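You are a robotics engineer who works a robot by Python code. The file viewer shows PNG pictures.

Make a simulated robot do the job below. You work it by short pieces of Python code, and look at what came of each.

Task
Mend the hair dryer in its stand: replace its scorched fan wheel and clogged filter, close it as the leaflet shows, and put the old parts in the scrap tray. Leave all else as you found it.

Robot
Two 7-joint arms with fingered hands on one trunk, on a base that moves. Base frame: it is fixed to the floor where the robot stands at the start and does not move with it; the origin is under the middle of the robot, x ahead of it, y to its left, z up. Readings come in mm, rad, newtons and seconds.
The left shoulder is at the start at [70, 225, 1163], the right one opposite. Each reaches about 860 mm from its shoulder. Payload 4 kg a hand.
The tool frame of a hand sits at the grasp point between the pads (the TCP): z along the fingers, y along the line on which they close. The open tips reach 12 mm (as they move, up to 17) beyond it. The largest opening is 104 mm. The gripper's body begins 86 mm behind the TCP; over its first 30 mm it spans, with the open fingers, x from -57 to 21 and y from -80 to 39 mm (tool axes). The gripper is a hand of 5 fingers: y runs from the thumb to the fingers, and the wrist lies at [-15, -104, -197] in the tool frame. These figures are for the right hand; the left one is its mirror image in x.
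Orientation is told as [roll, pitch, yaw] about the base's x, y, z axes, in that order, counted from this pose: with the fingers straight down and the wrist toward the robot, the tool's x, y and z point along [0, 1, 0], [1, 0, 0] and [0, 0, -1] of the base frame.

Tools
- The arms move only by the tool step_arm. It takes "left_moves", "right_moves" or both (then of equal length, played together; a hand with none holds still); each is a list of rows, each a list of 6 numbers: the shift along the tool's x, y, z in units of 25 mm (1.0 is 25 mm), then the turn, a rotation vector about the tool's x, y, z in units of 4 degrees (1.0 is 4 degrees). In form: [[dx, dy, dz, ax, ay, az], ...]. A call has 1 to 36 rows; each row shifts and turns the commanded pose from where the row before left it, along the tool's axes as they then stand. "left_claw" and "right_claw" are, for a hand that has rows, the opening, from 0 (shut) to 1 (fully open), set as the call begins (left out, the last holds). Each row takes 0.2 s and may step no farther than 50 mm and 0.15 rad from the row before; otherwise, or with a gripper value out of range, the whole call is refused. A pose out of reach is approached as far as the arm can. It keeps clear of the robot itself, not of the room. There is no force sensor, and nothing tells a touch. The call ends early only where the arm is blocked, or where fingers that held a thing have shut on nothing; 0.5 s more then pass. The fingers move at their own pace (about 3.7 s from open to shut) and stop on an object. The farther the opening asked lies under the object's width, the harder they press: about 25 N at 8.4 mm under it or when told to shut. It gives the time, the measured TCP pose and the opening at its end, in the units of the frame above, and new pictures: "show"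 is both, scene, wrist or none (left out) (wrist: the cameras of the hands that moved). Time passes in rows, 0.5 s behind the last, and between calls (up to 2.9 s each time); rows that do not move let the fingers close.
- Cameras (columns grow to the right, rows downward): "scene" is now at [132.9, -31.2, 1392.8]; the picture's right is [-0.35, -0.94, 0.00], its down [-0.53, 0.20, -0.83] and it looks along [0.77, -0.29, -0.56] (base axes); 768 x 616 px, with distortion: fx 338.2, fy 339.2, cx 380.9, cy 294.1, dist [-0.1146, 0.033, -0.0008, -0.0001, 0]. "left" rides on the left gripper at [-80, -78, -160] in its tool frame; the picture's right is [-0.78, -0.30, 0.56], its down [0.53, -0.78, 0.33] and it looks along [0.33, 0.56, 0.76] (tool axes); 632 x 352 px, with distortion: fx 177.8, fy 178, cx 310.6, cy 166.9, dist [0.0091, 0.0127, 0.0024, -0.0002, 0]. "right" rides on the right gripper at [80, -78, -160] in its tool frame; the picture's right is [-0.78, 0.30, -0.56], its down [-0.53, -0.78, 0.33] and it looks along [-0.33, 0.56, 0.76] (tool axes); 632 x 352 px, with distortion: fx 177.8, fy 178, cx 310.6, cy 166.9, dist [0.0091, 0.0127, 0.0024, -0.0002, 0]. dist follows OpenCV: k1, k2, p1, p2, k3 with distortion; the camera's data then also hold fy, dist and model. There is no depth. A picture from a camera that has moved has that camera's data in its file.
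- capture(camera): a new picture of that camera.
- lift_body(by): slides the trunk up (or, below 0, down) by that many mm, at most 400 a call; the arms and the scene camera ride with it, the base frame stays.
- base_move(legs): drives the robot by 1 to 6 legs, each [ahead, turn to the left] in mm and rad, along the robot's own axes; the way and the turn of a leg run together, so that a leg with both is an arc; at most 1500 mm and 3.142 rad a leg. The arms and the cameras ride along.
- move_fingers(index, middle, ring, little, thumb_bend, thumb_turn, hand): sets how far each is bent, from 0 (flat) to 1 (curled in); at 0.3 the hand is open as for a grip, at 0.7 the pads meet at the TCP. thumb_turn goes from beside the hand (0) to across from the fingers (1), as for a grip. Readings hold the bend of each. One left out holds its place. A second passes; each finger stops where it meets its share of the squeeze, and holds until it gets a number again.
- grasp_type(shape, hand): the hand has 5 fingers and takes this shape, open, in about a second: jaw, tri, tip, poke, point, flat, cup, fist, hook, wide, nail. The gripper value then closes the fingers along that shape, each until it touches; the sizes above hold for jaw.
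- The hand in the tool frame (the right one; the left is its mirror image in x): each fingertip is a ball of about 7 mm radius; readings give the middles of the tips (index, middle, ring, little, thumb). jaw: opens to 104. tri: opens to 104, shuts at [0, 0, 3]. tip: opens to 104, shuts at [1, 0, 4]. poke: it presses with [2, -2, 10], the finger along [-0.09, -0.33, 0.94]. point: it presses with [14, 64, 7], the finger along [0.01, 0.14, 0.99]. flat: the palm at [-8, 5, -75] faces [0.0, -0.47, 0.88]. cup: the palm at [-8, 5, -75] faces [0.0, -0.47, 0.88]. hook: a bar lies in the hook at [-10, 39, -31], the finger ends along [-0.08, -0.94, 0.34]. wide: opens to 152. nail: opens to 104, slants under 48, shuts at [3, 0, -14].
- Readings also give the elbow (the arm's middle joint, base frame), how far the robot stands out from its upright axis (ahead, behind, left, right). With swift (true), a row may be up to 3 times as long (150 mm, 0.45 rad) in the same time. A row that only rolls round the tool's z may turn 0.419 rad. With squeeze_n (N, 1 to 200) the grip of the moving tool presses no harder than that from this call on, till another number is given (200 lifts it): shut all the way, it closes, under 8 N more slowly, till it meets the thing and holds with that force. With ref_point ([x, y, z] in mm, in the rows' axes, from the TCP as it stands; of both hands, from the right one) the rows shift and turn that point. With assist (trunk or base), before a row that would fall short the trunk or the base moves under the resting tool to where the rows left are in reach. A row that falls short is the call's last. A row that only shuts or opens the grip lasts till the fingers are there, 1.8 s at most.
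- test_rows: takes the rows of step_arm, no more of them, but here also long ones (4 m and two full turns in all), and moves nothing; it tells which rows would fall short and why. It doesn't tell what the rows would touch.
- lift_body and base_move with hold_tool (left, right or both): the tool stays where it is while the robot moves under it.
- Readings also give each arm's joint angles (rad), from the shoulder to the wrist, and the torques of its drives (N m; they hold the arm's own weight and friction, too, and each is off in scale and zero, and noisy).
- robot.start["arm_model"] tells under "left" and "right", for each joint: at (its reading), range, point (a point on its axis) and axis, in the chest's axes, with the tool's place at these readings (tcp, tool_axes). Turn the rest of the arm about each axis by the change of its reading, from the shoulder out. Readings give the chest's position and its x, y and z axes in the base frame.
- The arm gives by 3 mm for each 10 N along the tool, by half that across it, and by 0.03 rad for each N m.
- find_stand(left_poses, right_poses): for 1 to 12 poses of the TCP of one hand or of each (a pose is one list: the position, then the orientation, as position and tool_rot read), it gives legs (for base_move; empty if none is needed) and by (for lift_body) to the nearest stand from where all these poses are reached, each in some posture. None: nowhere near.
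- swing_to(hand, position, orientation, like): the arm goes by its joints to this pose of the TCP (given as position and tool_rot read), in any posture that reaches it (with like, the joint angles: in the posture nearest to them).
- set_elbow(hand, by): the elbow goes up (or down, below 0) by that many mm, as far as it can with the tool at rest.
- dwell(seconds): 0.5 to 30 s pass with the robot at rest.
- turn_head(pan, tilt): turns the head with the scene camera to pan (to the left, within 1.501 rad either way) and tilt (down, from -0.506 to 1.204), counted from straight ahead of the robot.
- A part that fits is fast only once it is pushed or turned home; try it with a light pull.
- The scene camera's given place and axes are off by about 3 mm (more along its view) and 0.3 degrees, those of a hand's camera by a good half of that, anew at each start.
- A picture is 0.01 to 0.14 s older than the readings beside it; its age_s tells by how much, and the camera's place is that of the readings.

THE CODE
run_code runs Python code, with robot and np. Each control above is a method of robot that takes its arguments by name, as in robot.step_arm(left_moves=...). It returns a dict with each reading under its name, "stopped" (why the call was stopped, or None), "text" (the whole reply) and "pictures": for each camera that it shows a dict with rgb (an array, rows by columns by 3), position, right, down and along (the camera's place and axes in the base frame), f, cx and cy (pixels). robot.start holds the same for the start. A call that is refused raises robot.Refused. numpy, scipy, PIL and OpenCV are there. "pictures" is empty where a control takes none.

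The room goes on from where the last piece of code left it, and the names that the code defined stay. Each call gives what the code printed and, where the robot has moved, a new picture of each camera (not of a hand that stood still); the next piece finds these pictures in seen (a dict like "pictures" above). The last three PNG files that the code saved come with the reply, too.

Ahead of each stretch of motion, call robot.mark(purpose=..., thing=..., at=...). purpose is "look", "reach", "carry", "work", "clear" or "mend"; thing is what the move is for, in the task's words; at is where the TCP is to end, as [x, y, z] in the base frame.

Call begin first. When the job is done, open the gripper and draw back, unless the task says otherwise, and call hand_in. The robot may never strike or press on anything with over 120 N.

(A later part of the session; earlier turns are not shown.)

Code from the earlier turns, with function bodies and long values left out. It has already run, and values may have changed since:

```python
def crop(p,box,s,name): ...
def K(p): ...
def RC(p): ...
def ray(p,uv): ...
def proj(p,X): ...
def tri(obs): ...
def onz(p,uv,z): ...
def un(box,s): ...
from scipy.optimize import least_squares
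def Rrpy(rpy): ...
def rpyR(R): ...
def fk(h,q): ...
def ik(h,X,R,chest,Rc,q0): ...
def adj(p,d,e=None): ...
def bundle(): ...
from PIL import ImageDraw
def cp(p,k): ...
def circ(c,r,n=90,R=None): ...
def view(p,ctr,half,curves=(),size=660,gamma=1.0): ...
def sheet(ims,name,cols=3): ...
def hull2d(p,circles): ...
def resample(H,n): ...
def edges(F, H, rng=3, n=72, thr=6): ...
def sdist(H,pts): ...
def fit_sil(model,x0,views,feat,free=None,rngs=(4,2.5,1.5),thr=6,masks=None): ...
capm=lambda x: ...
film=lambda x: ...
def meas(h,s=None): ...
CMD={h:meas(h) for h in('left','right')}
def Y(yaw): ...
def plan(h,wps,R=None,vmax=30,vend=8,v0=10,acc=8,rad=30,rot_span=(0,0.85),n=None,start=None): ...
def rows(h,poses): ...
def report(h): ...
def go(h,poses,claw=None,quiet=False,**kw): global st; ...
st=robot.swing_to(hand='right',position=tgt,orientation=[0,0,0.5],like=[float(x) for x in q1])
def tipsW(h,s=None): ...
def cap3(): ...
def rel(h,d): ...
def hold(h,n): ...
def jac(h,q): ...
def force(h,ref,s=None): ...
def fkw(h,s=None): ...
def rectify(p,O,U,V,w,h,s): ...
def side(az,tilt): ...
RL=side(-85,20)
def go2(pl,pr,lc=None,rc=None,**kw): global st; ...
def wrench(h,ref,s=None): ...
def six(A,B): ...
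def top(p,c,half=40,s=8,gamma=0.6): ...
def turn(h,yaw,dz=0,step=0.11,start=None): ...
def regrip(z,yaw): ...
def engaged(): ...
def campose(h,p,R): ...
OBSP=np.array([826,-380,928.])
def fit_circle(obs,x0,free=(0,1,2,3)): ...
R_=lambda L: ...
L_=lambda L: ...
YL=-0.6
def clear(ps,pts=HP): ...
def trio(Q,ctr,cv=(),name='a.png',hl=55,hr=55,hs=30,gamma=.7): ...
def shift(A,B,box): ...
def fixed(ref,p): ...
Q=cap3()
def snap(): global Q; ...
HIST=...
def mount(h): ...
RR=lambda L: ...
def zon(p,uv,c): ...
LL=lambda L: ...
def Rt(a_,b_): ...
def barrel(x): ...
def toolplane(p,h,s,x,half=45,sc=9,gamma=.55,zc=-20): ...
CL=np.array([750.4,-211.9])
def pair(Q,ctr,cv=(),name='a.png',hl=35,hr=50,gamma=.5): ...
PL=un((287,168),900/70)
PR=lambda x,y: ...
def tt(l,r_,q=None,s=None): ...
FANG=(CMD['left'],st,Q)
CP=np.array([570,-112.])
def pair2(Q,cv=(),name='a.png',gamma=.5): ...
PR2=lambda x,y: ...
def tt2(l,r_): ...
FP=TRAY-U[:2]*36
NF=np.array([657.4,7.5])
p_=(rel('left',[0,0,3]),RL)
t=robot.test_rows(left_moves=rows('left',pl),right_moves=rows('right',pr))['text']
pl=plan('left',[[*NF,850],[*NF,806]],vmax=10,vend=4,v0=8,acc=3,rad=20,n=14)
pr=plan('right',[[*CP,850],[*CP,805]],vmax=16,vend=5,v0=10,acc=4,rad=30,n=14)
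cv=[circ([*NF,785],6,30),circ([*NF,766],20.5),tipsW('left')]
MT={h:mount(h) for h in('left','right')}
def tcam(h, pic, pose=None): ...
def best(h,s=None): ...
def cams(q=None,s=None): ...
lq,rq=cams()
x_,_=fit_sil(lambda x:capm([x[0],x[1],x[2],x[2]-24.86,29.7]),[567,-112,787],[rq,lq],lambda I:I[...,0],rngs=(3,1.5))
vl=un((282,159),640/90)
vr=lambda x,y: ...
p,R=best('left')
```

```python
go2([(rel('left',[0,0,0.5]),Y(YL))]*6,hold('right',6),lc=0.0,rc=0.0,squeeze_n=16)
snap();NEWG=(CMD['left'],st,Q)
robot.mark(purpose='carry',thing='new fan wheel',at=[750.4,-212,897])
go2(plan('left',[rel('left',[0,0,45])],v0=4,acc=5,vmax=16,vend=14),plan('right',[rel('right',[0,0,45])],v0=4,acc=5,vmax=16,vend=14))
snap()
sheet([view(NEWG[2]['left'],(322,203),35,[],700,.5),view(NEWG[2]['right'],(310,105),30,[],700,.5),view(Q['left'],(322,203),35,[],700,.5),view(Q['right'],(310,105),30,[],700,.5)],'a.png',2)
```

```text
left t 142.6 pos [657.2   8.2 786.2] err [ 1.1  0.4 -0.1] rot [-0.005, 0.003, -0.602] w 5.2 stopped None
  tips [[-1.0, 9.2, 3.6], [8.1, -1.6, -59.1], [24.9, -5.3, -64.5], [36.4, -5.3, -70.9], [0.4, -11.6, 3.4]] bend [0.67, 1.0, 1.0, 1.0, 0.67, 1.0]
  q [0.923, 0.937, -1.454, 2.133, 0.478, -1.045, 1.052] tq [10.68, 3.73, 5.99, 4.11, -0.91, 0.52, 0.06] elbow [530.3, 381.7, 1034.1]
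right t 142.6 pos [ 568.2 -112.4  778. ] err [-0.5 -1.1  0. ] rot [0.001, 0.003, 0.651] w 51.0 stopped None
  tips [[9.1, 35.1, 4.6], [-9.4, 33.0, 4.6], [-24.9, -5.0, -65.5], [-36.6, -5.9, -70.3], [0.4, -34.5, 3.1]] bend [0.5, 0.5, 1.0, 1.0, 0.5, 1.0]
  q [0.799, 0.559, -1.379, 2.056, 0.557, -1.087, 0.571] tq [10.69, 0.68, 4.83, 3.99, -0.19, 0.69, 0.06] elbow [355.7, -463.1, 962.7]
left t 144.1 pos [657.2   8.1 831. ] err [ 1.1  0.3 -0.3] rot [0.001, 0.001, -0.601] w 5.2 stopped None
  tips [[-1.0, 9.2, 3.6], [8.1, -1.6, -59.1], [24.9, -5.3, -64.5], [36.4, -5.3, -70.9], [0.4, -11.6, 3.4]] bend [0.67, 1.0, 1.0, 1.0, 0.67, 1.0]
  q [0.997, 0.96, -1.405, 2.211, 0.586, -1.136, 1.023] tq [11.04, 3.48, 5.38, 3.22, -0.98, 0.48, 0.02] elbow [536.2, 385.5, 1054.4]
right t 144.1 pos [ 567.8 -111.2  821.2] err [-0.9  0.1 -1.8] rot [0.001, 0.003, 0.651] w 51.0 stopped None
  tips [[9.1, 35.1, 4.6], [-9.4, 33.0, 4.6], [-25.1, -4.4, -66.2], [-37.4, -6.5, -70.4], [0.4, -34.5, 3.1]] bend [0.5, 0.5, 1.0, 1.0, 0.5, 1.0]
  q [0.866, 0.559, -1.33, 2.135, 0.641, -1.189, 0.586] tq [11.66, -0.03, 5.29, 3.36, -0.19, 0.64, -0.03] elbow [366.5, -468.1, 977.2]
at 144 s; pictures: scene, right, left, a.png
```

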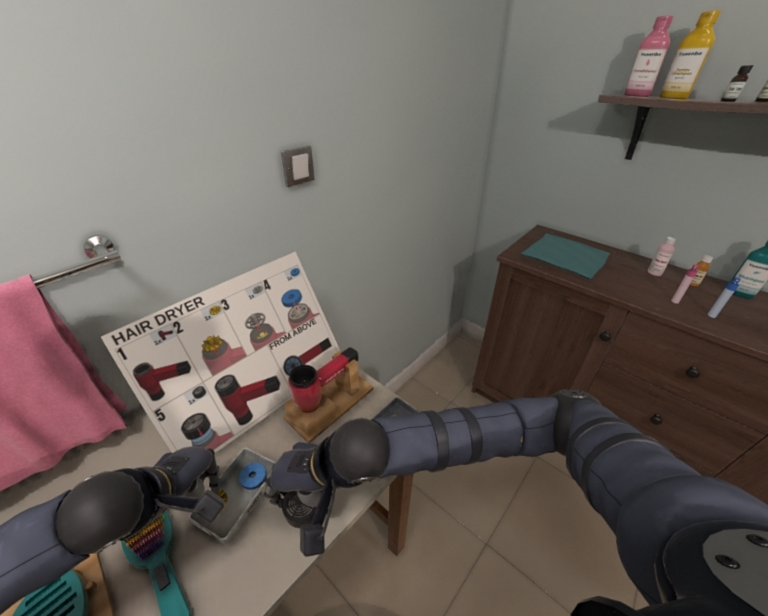

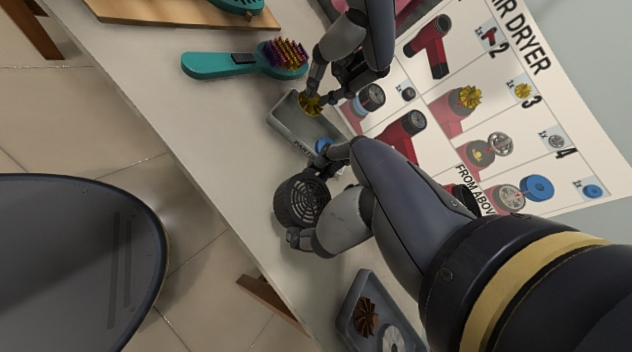

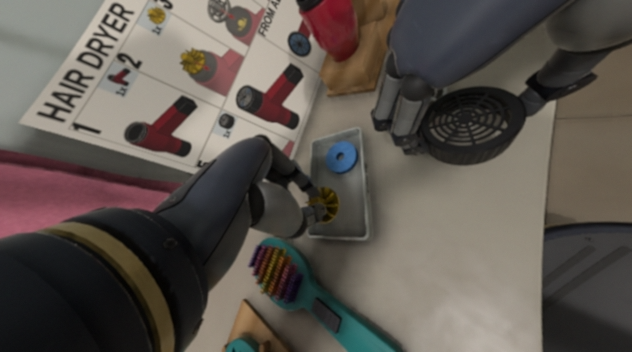

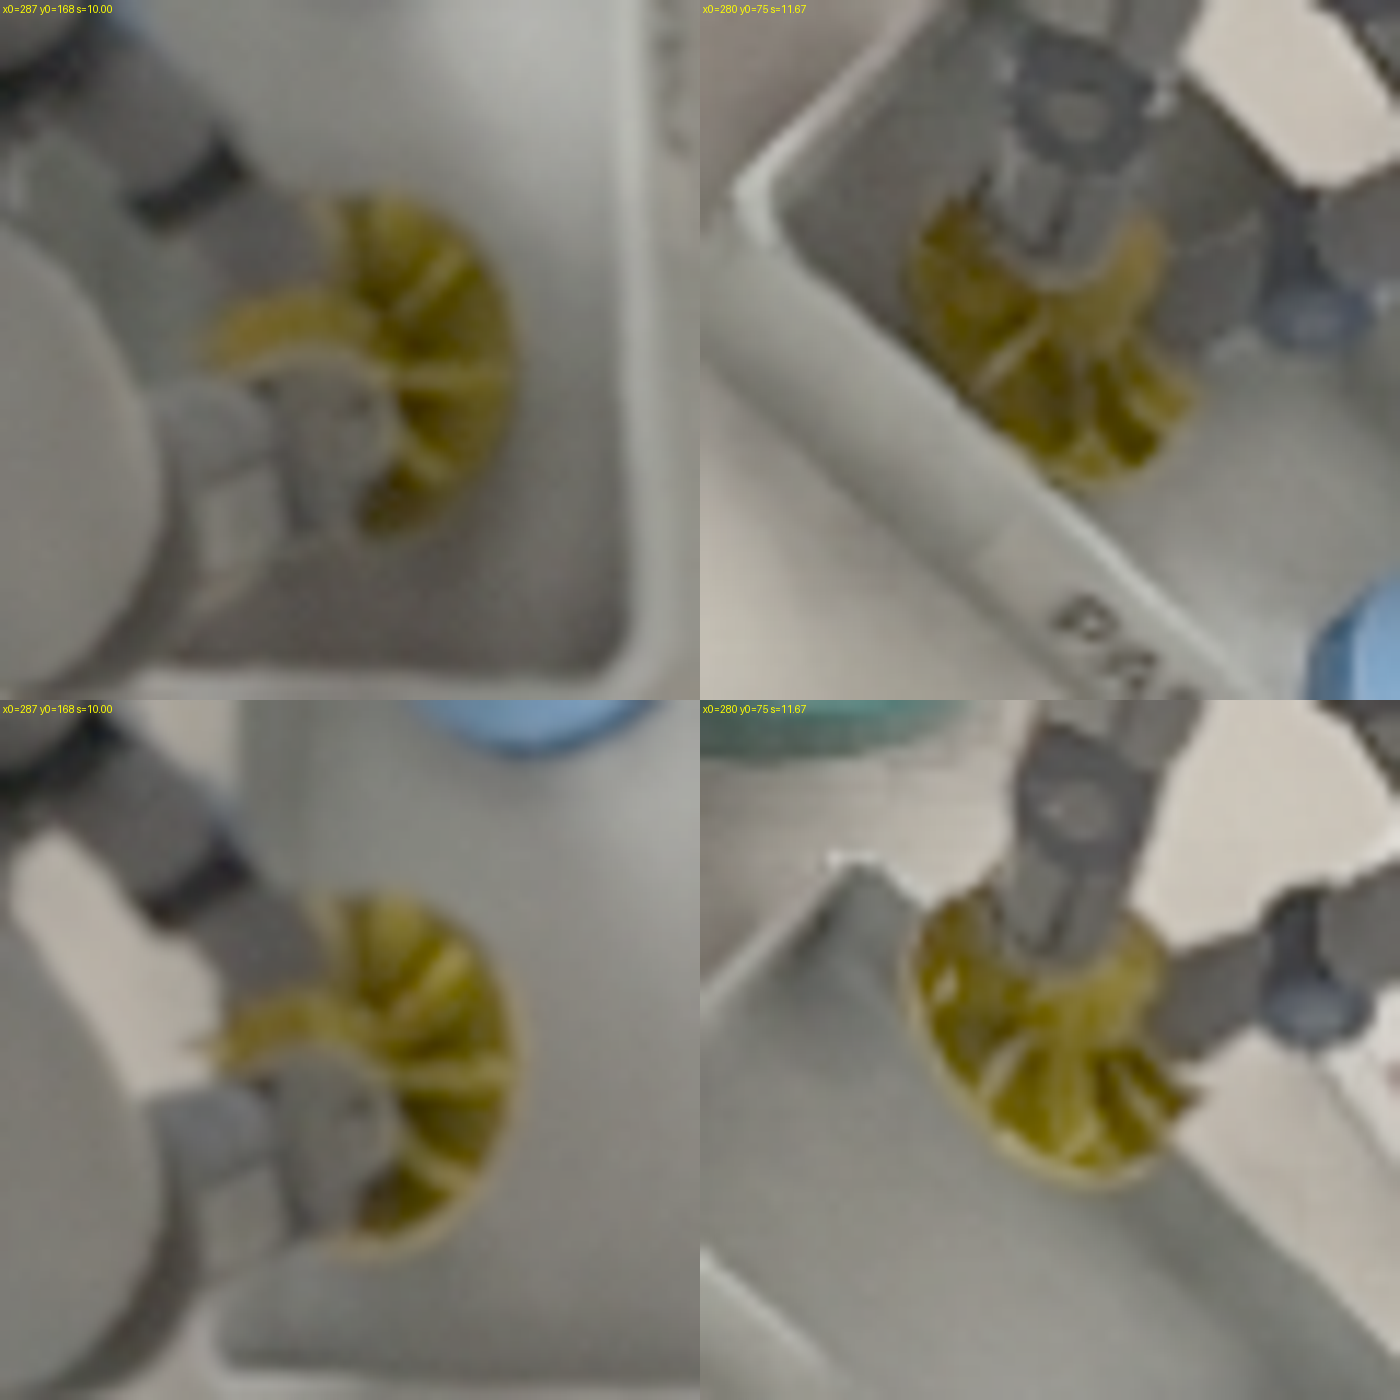

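```python
pr=plan('right',[[575,-150,850],[600,-320,875],[740,-410,935],OBSP],vmax=32,vend=6,v0=14,acc=7,rad=[20,70,50])
pl=plan('left',[[665,-10,900],[715,-130,962],[*CL,958],[*CL,929]],vmax=22,vend=4,v0=14,acc=4,rad=[40,40,14],n=len(pr)+1)
pr=pr+[pr[-1]]*(len(pl)-len(pr))
t=robot.test_rows(left_moves=rows('left',pl),right_moves=rows('right',pr))['text'];assert 'every row' in t,t
go2(pl,pr)
snap();print(fkw('left'))
pair(Q,None,hr=60)
```

```text
left t 148.3 pos [ 751.  -212.3  929.2] err [ 0.6 -0.4  0.2] rot [0.003, 0.001, -0.601] w 5.2 stopped None
  tips [[-1.0, 9.2, 3.6], [8.1, -1.6, -59.1], [24.9, -5.3, -64.5], [37.7, -6.1, -71.3], [0.4, -11.6, 3.4]] bend [0.68, 1.0, 1.0, 1.0, 0.67, 1.0]
  q [1.33, 0.258, -1.36, 1.52, 0.829, -1.292, 0.909] tq [16.76, -0.8, 7.09, 2.16, -0.88, 0.7, 0.13] elbow [622.8, 162.0, 1089.7]
right t 148.3 pos [ 827.9 -382.5  924.3] err [ 1.9 -2.5 -3.7] rot [0.001, 0.003, 0.651] w 51.0 stopped None
  tips [[8.2, 34.2, 4.2], [-9.4, 33.0, 4.6], [-25.1, -4.4, -66.2], [-37.4, -6.5, -70.4], [1.2, -33.9, 3.4]] bend [0.49, 0.5, 1.0, 1.0, 0.51, 1.0]
  q [1.328, 0.463, -1.117, 0.85, 1.552, -1.145, -0.649] tq [19.08, 0.83, 4.83, 3.03, 0.51, 0.66, 0.04] elbow [445.8, -460.1, 1098.4]
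[ 750.6 -212.4  928.3]
at 148 s; pictures: scene, right, left, a.png
```

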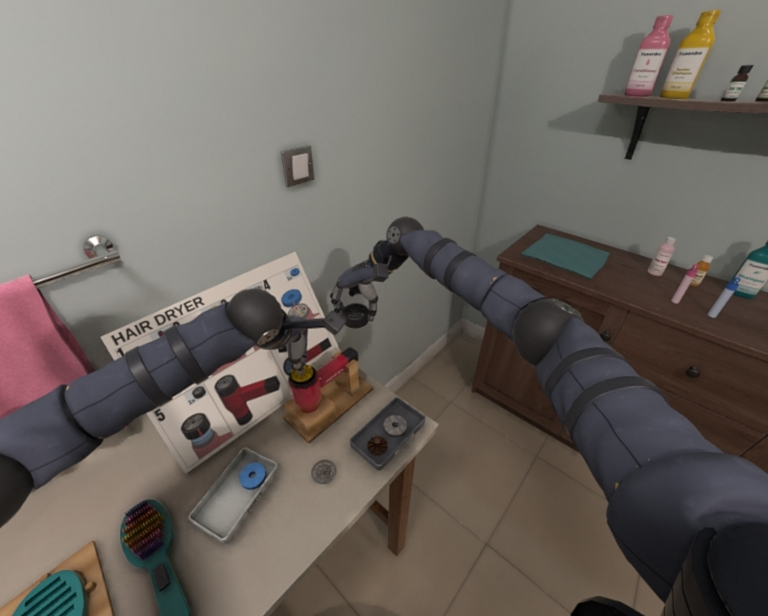

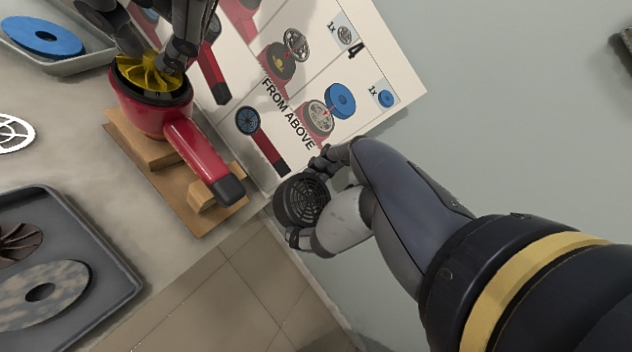

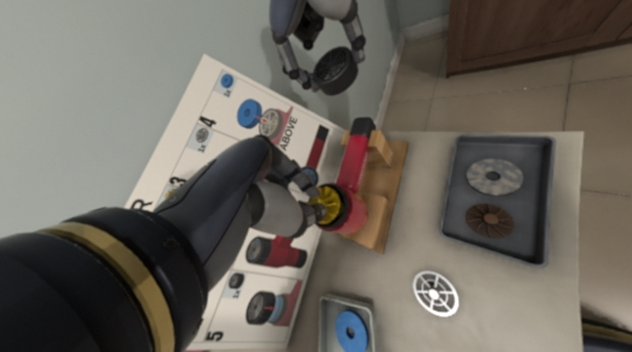

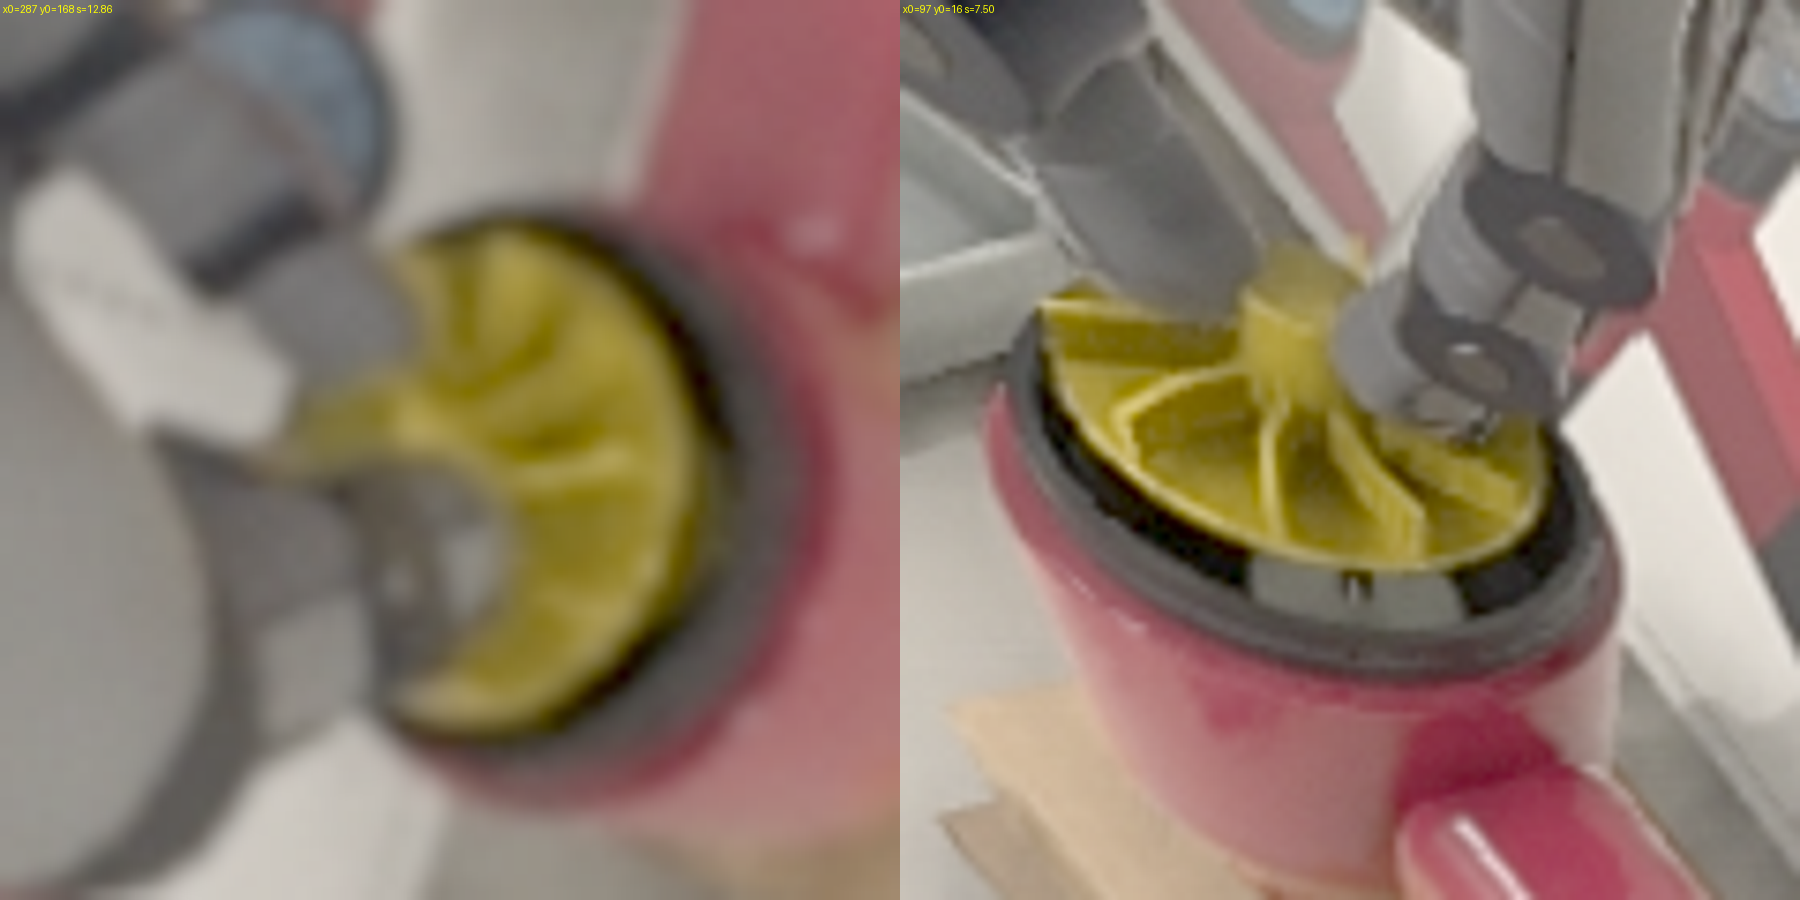

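```python
def yel(I): return -((I[...,0]+I[...,1])/2-I[...,2])
def red(I): return I[...,0]-(I[...,1]+I[...,2])/2
def nearmask(p,c,r,span):
    # keeps edge points on the arc that faces the camera, +-span degrees
    def m(e):
        X=np.array([onz(p,u,c[2]) for u in e])[:,:2]-c[:2];v=p['position'][:2]-c[:2]
        an=np.degrees(np.arctan2(v[0]*X[:,1]-v[1]*X[:,0],X@v));return (an>span[0])&(an<span[1])
    return m
one=lambda x:[circ(x[:3],x[3],181)]
def fit_neck(vs,x0=None,free=(0,1,2,3),spans=((-85,70),(-85,85))):
    x0=np.array([*CL,894,27.] if x0 is None else x0)
    return fit_sil(one,x0,vs,red,free=free,rngs=(4,2,1.5),thr=5,masks=[nearmask(p,x0[:3],27,s) for p,s in zip(vs,spans)])
lq,rq=cams()
xn,En=fit_neck([lq,rq])
x0=np.array([*CL,909,20.])
xw,Ew=fit_sil(one,x0,[lq,rq],yel,rngs=(4,2,1.5),thr=8,masks=[nearmask(lq,x0[:3],20,(-95,90)),nearmask(rq,x0[:3],20,(-80,90))])
print('wheel - neck',(xw-xn).round(2))
def show2(vs,cv,Es=(),name='a.png',gamma=.5):
    ims=[]
    for i,(p,c_,h_) in enumerate(zip(vs,[(322,203),(157,76)],[38,58])):
        im=view(p,c_,h_,cv,900,gamma);d=ImageDraw.Draw(im)
        for E_ in Es:
            for x,y in (E_[i]-[c_[0]-h_,c_[1]-h_]+.5)*450/h_: d.ellipse((x-3,y-3,x+3,y+3),outline='white')
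        ims.append(im)
    sheet(ims,name)
show2([lq,rq],[circ(xn[:3],xn[3]),circ(xw[:3],xw[3]),circ(xw[:3]+[0,0,19],6,24),circ(xn[:3]+[0,0,7.5],24.3)],[En,Ew])
print('hub top',zon(rq,un((97,16),7.5)(1300-900,286),xw[:2]))
```

```text
fit [ 749.75 -212.9   894.36   26.41] n [28, 32] med 0.21
fit [ 749.28 -210.87  906.91   21.09] n [35, 36] med 0.32
wheel - neck [-0.46  2.03 12.55 -5.32]
hub top [ 749.3 -210.9  926.6]
at 148 s; pictures: a.png
```

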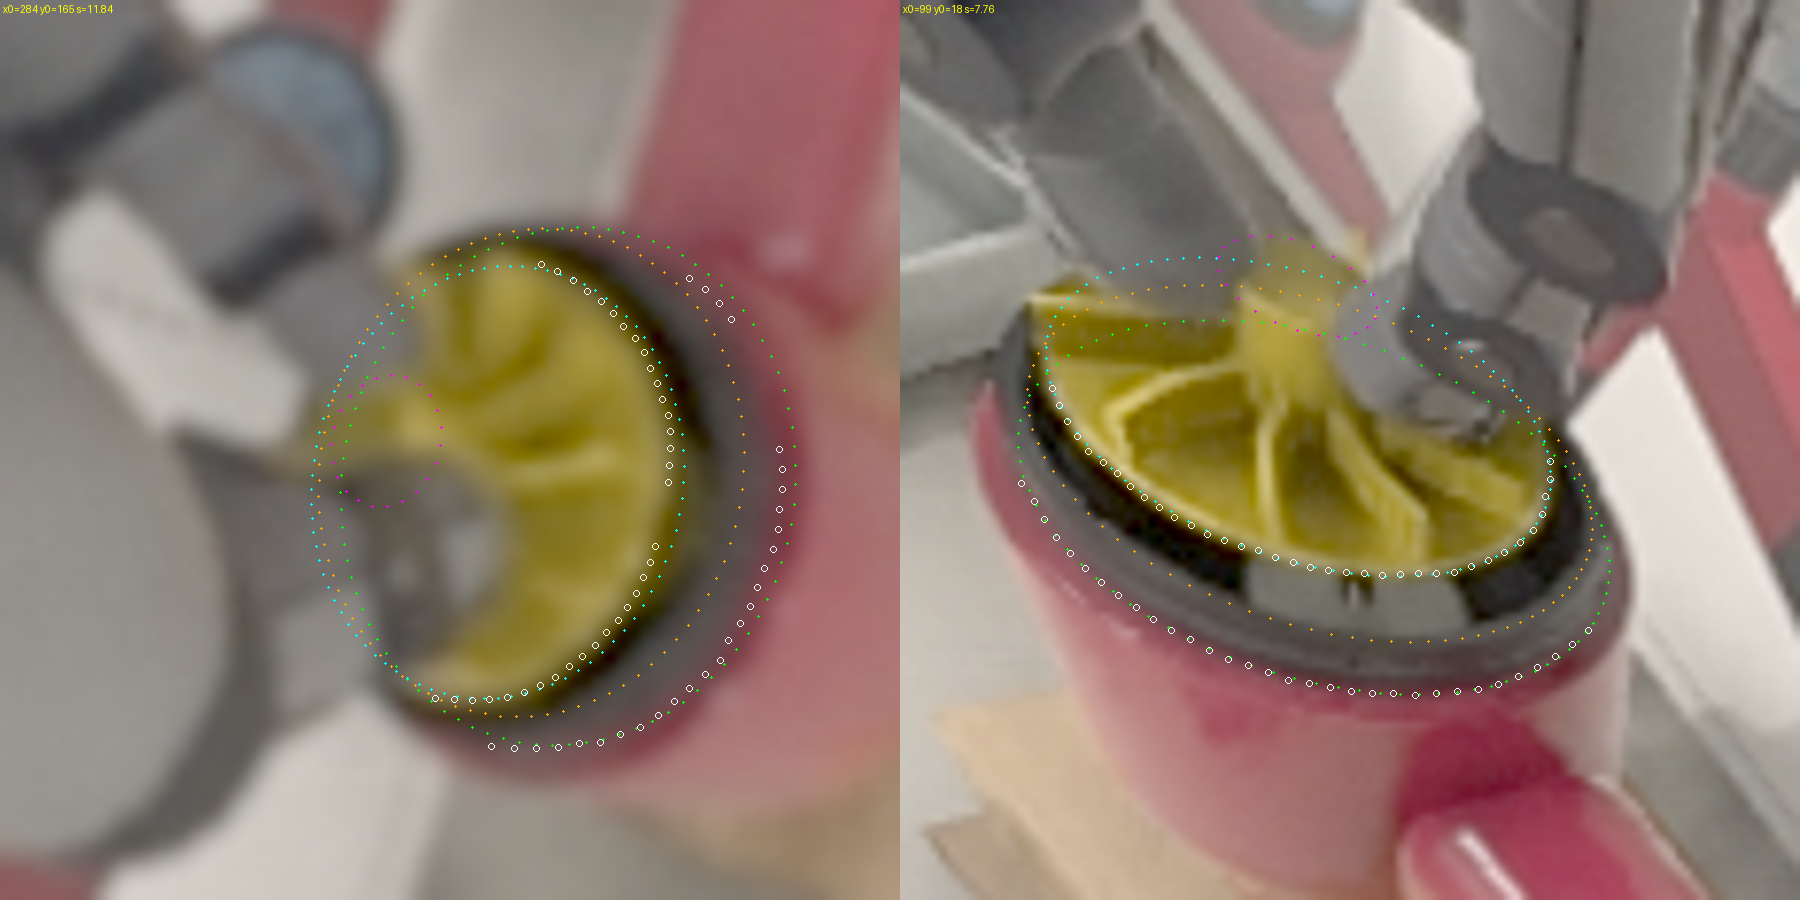

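```python
def joint(vs,Es,xs,rfix=None):
    n=np.cross(ray(vs[0],proj(vs[0],xs[0][:3])[0])[1],ray(vs[1],proj(vs[1],xs[0][:3])[0])[1]);n/=np.linalg.norm(n)
    def mk(t): q=dict(vs[1]);q['position']=vs[1]['position']+n*t;return [vs[0],q]
    def f(y):
        v=mk(y[-1]);o=[sdist(proj(p,circ(y[4*i:4*i+3],y[4*i+3],181)[:-1]),e) for i,E_ in enumerate(Es) for p,e in zip(v,E_)]
        if rfix: o.append([20*(y[4*i+3]-r_) for i,r_ in enumerate(rfix) if r_])
        return np.concatenate(o)
    s=least_squares(f,np.r_[np.concatenate(xs),0.],loss='soft_l1',f_scale=.3,jac='3-point');X=s.x[:-1].reshape(-1,4)
    print(X.round(2).tolist(),'t',s.x[-1].round(2),'med',np.median(np.abs(s.fun)).round(2),'diff',(X[-1]-X[0]).round(2));return X,mk(s.x[-1])
X,vs=joint([lq,rq],[En,Ew],[xn,xw])
joint([lq,rq],[En,Ew],[xn,xw],[26.5,20.5]);joint([lq,rq],[En,Ew],[xn,xw],[27,21]);
# the same neck fit on the pictures of the old wheel at home
lo,ro=cams(HIST[9][0],HIST[9][1]);xo,Eo=fit_neck([lo,ro]);Xo,vo=joint([lo,ro],[Eo],[xo])
print('old hub',tri([(vo[0],PL(430,433)),(vo[1],PR(1335,511))]))
```

```text
[[750.86, -211.7, 894.08, 26.38], [750.25, -210.34, 907.97, 21.29]] t 1.48 med 0.1 diff [-0.61  1.36 13.89 -5.08]
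[[750.88, -211.75, 894.27, 26.5], [749.92, -210.6, 907.18, 20.62]] t 1.39 med 0.15 diff [-0.96  1.15 12.92 -5.88]
[[751.15, -211.79, 895.06, 26.99], [750.14, -210.43, 907.53, 21.01]] t 1.4 med 0.15 diff [-1.01  1.36 12.47 -5.98]
fit [ 749.79 -213.63  896.74   26.47] n [23, 32] med 0.2
[[750.95, -212.02, 896.05, 26.42]] t 1.59 med 0.09 diff [0. 0. 0. 0.]
old hub (array([ 750.3, -212.3,  898.9]), [0.0, 0.0])
at 148 s; pictures: none, as the robot has not moved
```

```python
ref=st;CW=CL+[0.3,-1.5]
go('left',plan('left',[[*CW,926],[*CW,912]],vmax=4,v0=3,vend=3,acc=1,rad=1))
snap();print(fkw('left'),force('left',ref));pair(Q,None,hr=60)
```

```text
left t 149.5 pos [ 752.6 -214.7  911.7] err [ 1.9 -1.3 -0.3] rot [0.002, 0.004, -0.602] w 5.2 stopped None
  tips [[-1.0, 9.2, 3.6], [8.1, -1.6, -59.1], [24.9, -5.3, -64.5], [37.7, -6.1, -71.3], [0.4, -11.6, 3.4]] bend [0.68, 1.0, 1.0, 1.0, 0.67, 1.0]
  q [1.304, 0.255, -1.372, 1.508, 0.803, -1.267, 0.913] tq [16.86, -0.66, 6.7, 2.52, -0.9, 0.68, 0.11] elbow [621.6, 164.1, 1082.9]
[ 751.3 -213.4  912.4] [-0.1  0.1 -0.2]
at 150 s; pictures: scene, left, a.png
```

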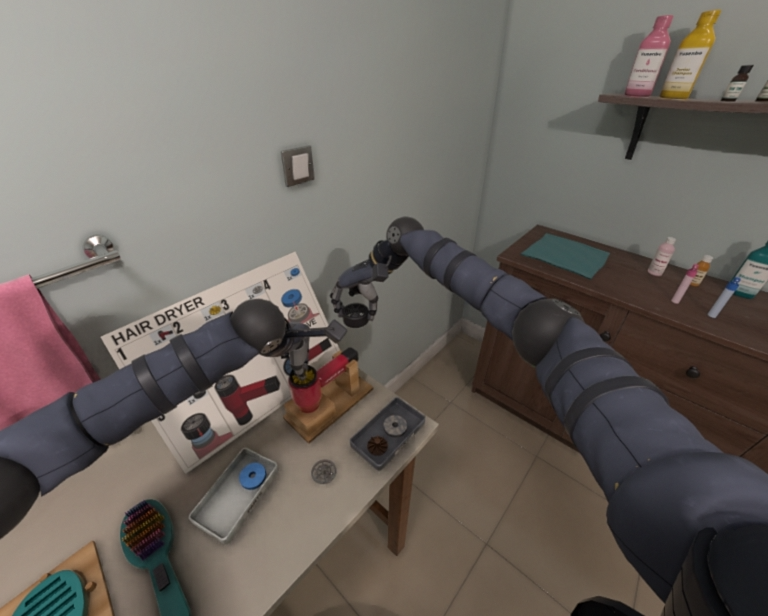

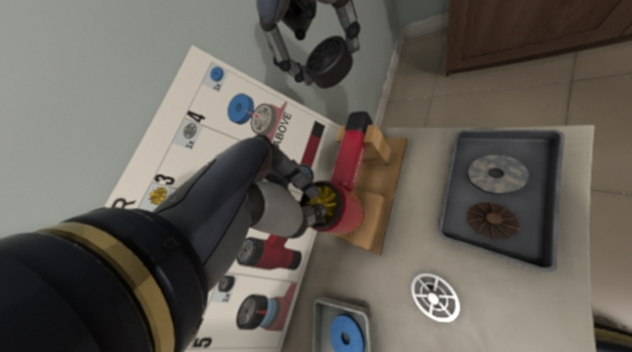

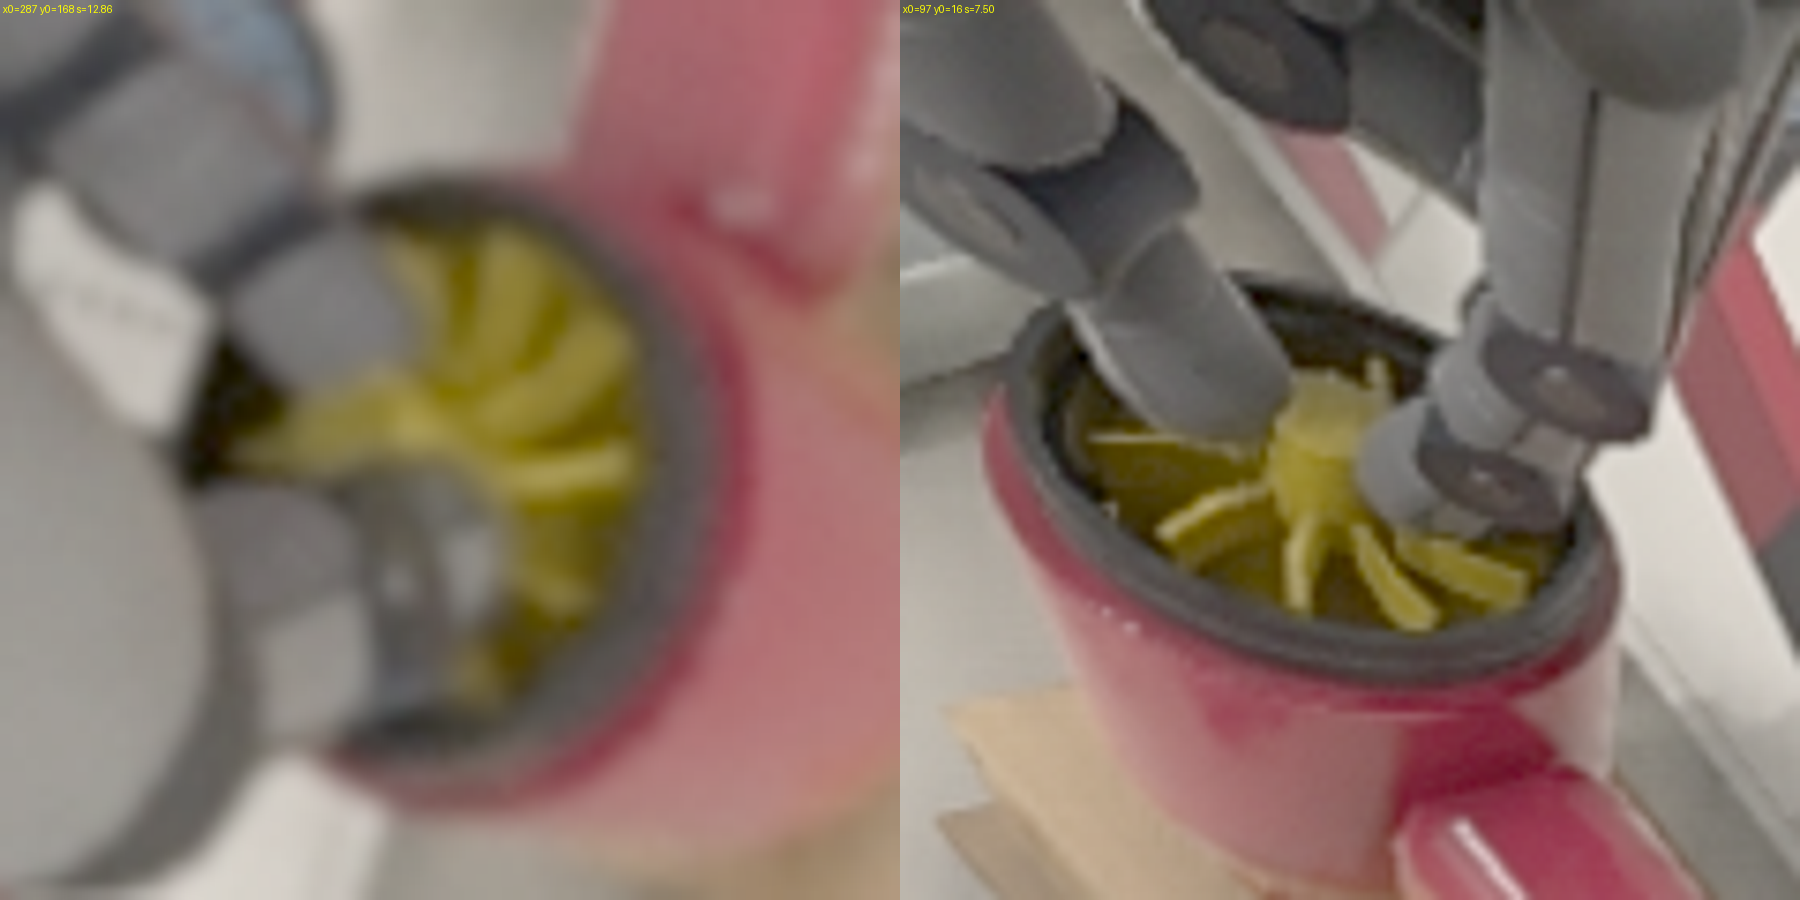

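```python
robot.mark(purpose='work',thing='new fan wheel',at=[750.6,-213.2,897])
go('left',plan('left',[[750.5,-213.2,896]],vmax=3.5,v0=3,vend=2,acc=1))
snap();print(fkw('left'),force('left',ref))
def cmpq(A,B,name='a.png',g=.5): sheet([view(X[k],c_,h_,[],760,g) for X in(A,B) for k,c_,h_ in(('left',(322,203),35),('right',(154,78),48))],name,2)
cmpq(FANG[2],Q)
```

```text
left t 150.9 pos [ 751.4 -214.1  897.7] err [ 0.9 -0.9  1.7] rot [0.002, 0.002, -0.602] w 5.2 stopped None
  tips [[-1.0, 9.2, 3.6], [8.1, -1.6, -59.1], [24.9, -5.3, -64.5], [37.7, -6.1, -71.3], [0.4, -11.6, 3.4]] bend [0.68, 1.0, 1.0, 1.0, 0.67, 1.0]
  q [1.278, 0.255, -1.382, 1.503, 0.777, -1.244, 0.92] tq [14.99, -0.32, 5.66, 2.34, -0.55, 0.56, 0.06] elbow [620.5, 162.1, 1071.1]
[ 750.5 -213.9  897.7] [-0.6 -0.3 -3.2]
at 151 s; pictures: scene, left, a.png
```

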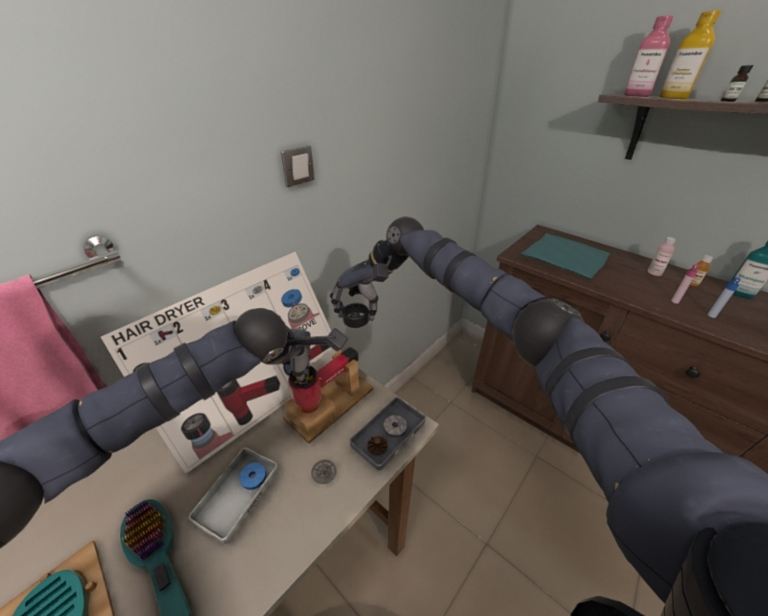

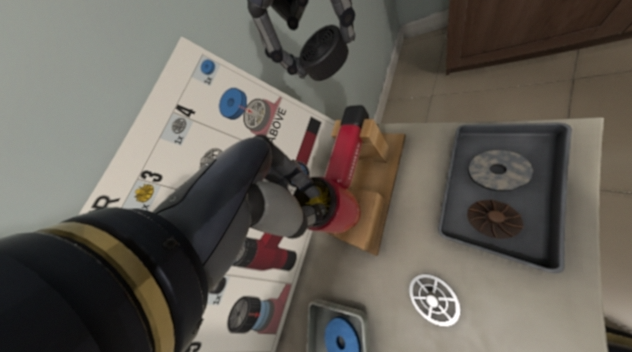

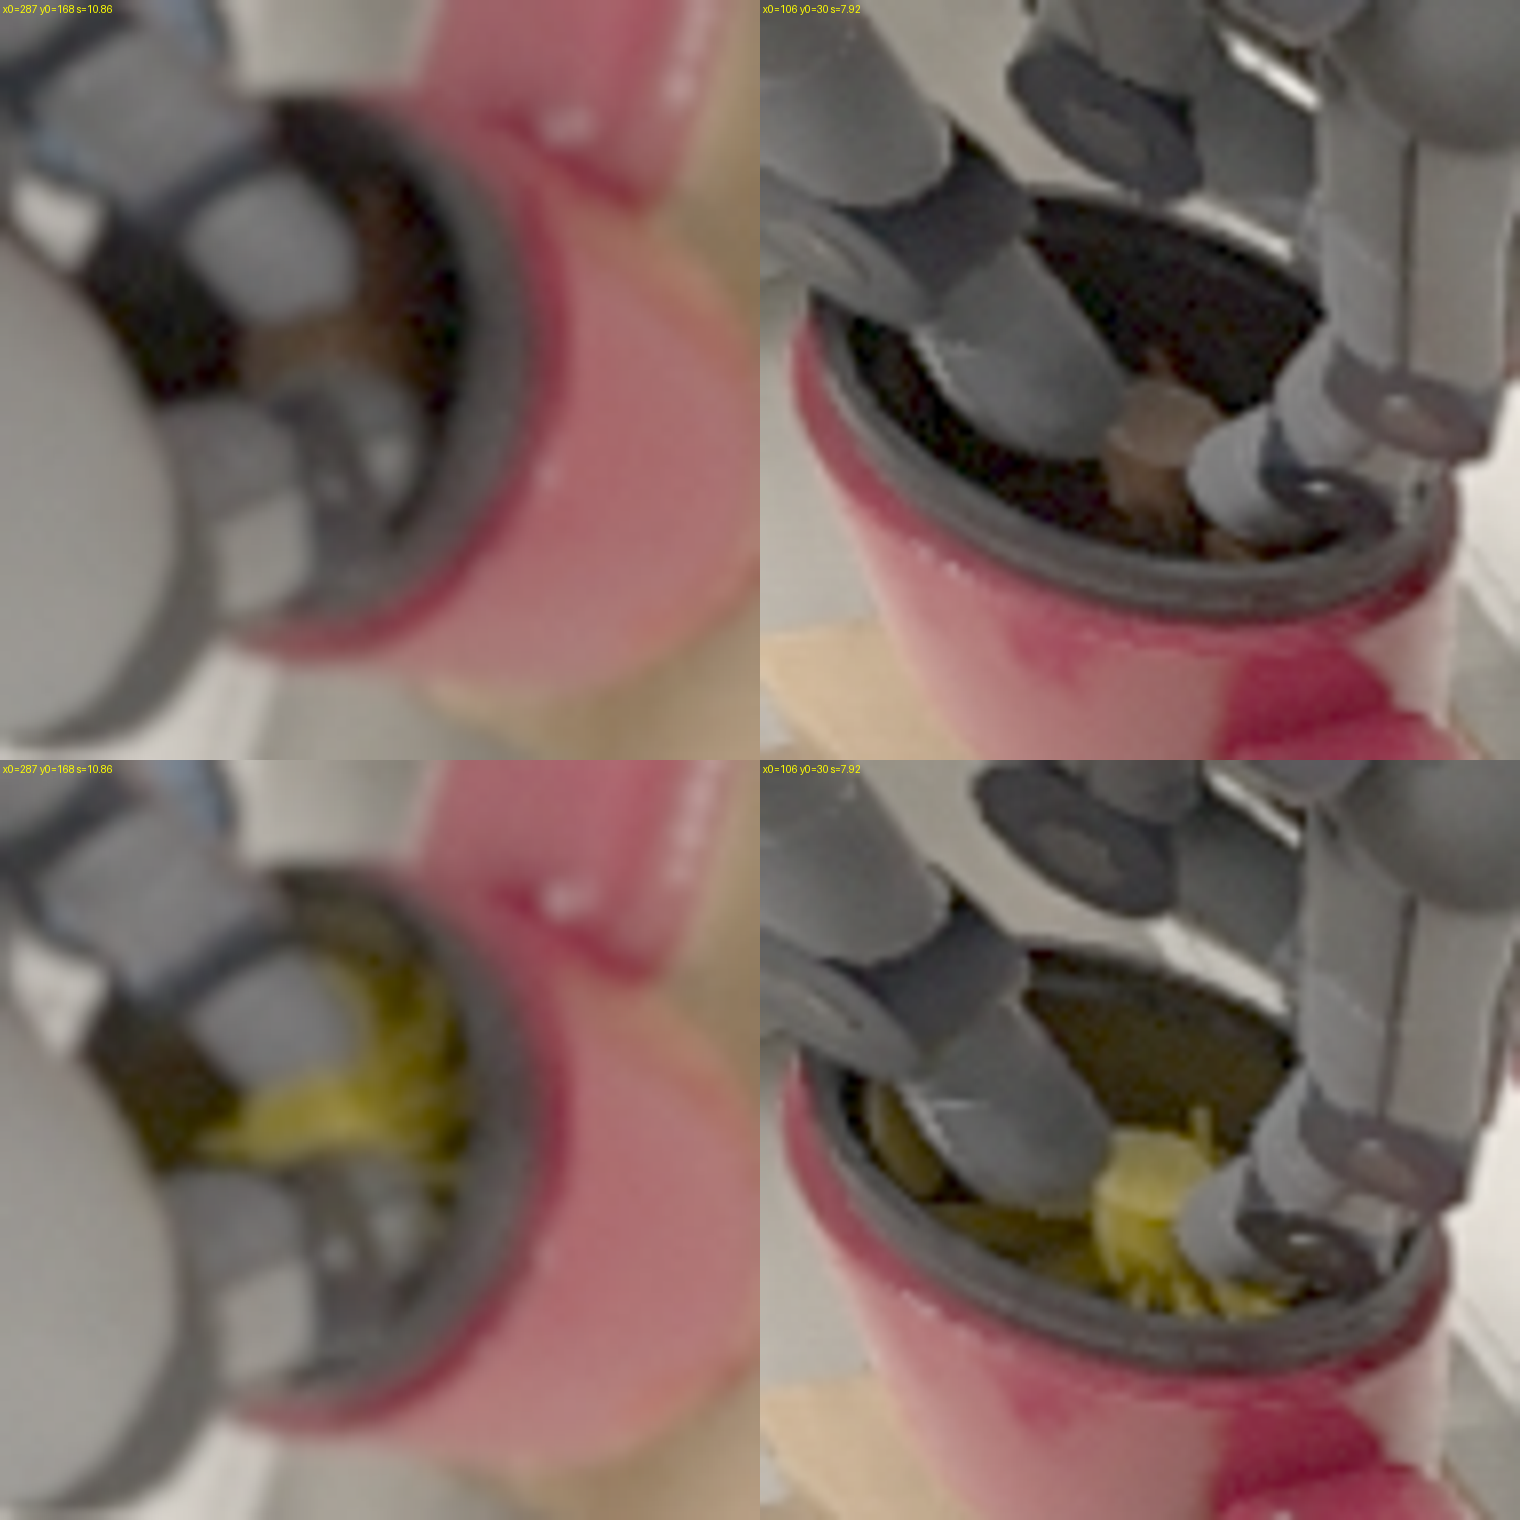

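```python
go('left',plan('left',[[750.5,-213.2,889.5]],vmax=2.5));print(fkw('left'),force('left',ref));Qp=snap()
go('left',plan('left',[[750.5,-213.2,903.5]],vmax=4,v0=4,vend=2,acc=1));print(fkw('left'),force('left',ref));snap()
cmpq(Qp,Q)
```

```text
left t 151.6 pos [ 751.3 -213.6  896.3] err [ 0.8 -0.4  6.8] rot [0.002, -0.007, -0.603] w 5.3 stopped None
  tips [[-1.0, 9.2, 3.6], [8.1, -1.6, -59.1], [24.9, -5.3, -64.5], [37.7, -6.1, -71.3], [0.4, -11.6, 3.4]] bend [0.68, 1.0, 1.0, 1.0, 0.67, 1.0]
  q [1.272, 0.255, -1.382, 1.499, 0.768, -1.237, 0.92] tq [10.5, -0.63, 2.61, 1.19, 0.02, 0.28, 0.1] elbow [615.2, 162.7, 1072.6]
[ 752.1 -214.   895.1] [  0.   -2.2 -12.2]
left t 152.9 pos [ 752.3 -215.1  900.5] err [ 1.8 -1.9 -3. ] rot [0.005, 0.003, -0.601] w 5.2 stopped None
  tips [[-1.0, 9.2, 3.6], [8.1, -1.6, -59.1], [24.9, -5.3, -64.5], [37.7, -6.1, -71.3], [-0.9, -12.1, 2.1]] bend [0.67, 1.0, 1.0, 1.0, 0.67, 1.0]
  q [1.281, 0.255, -1.374, 1.503, 0.782, -1.253, 0.913] tq [19.59, -0.94, 9.07, 2.98, -1.11, 0.76, 0.1] elbow [620.9, 161.6, 1075.5]
[ 751.3 -213.2  901.3] [-1.3  1.9  6.2]
at 153 s; pictures: scene, left, a.png
```

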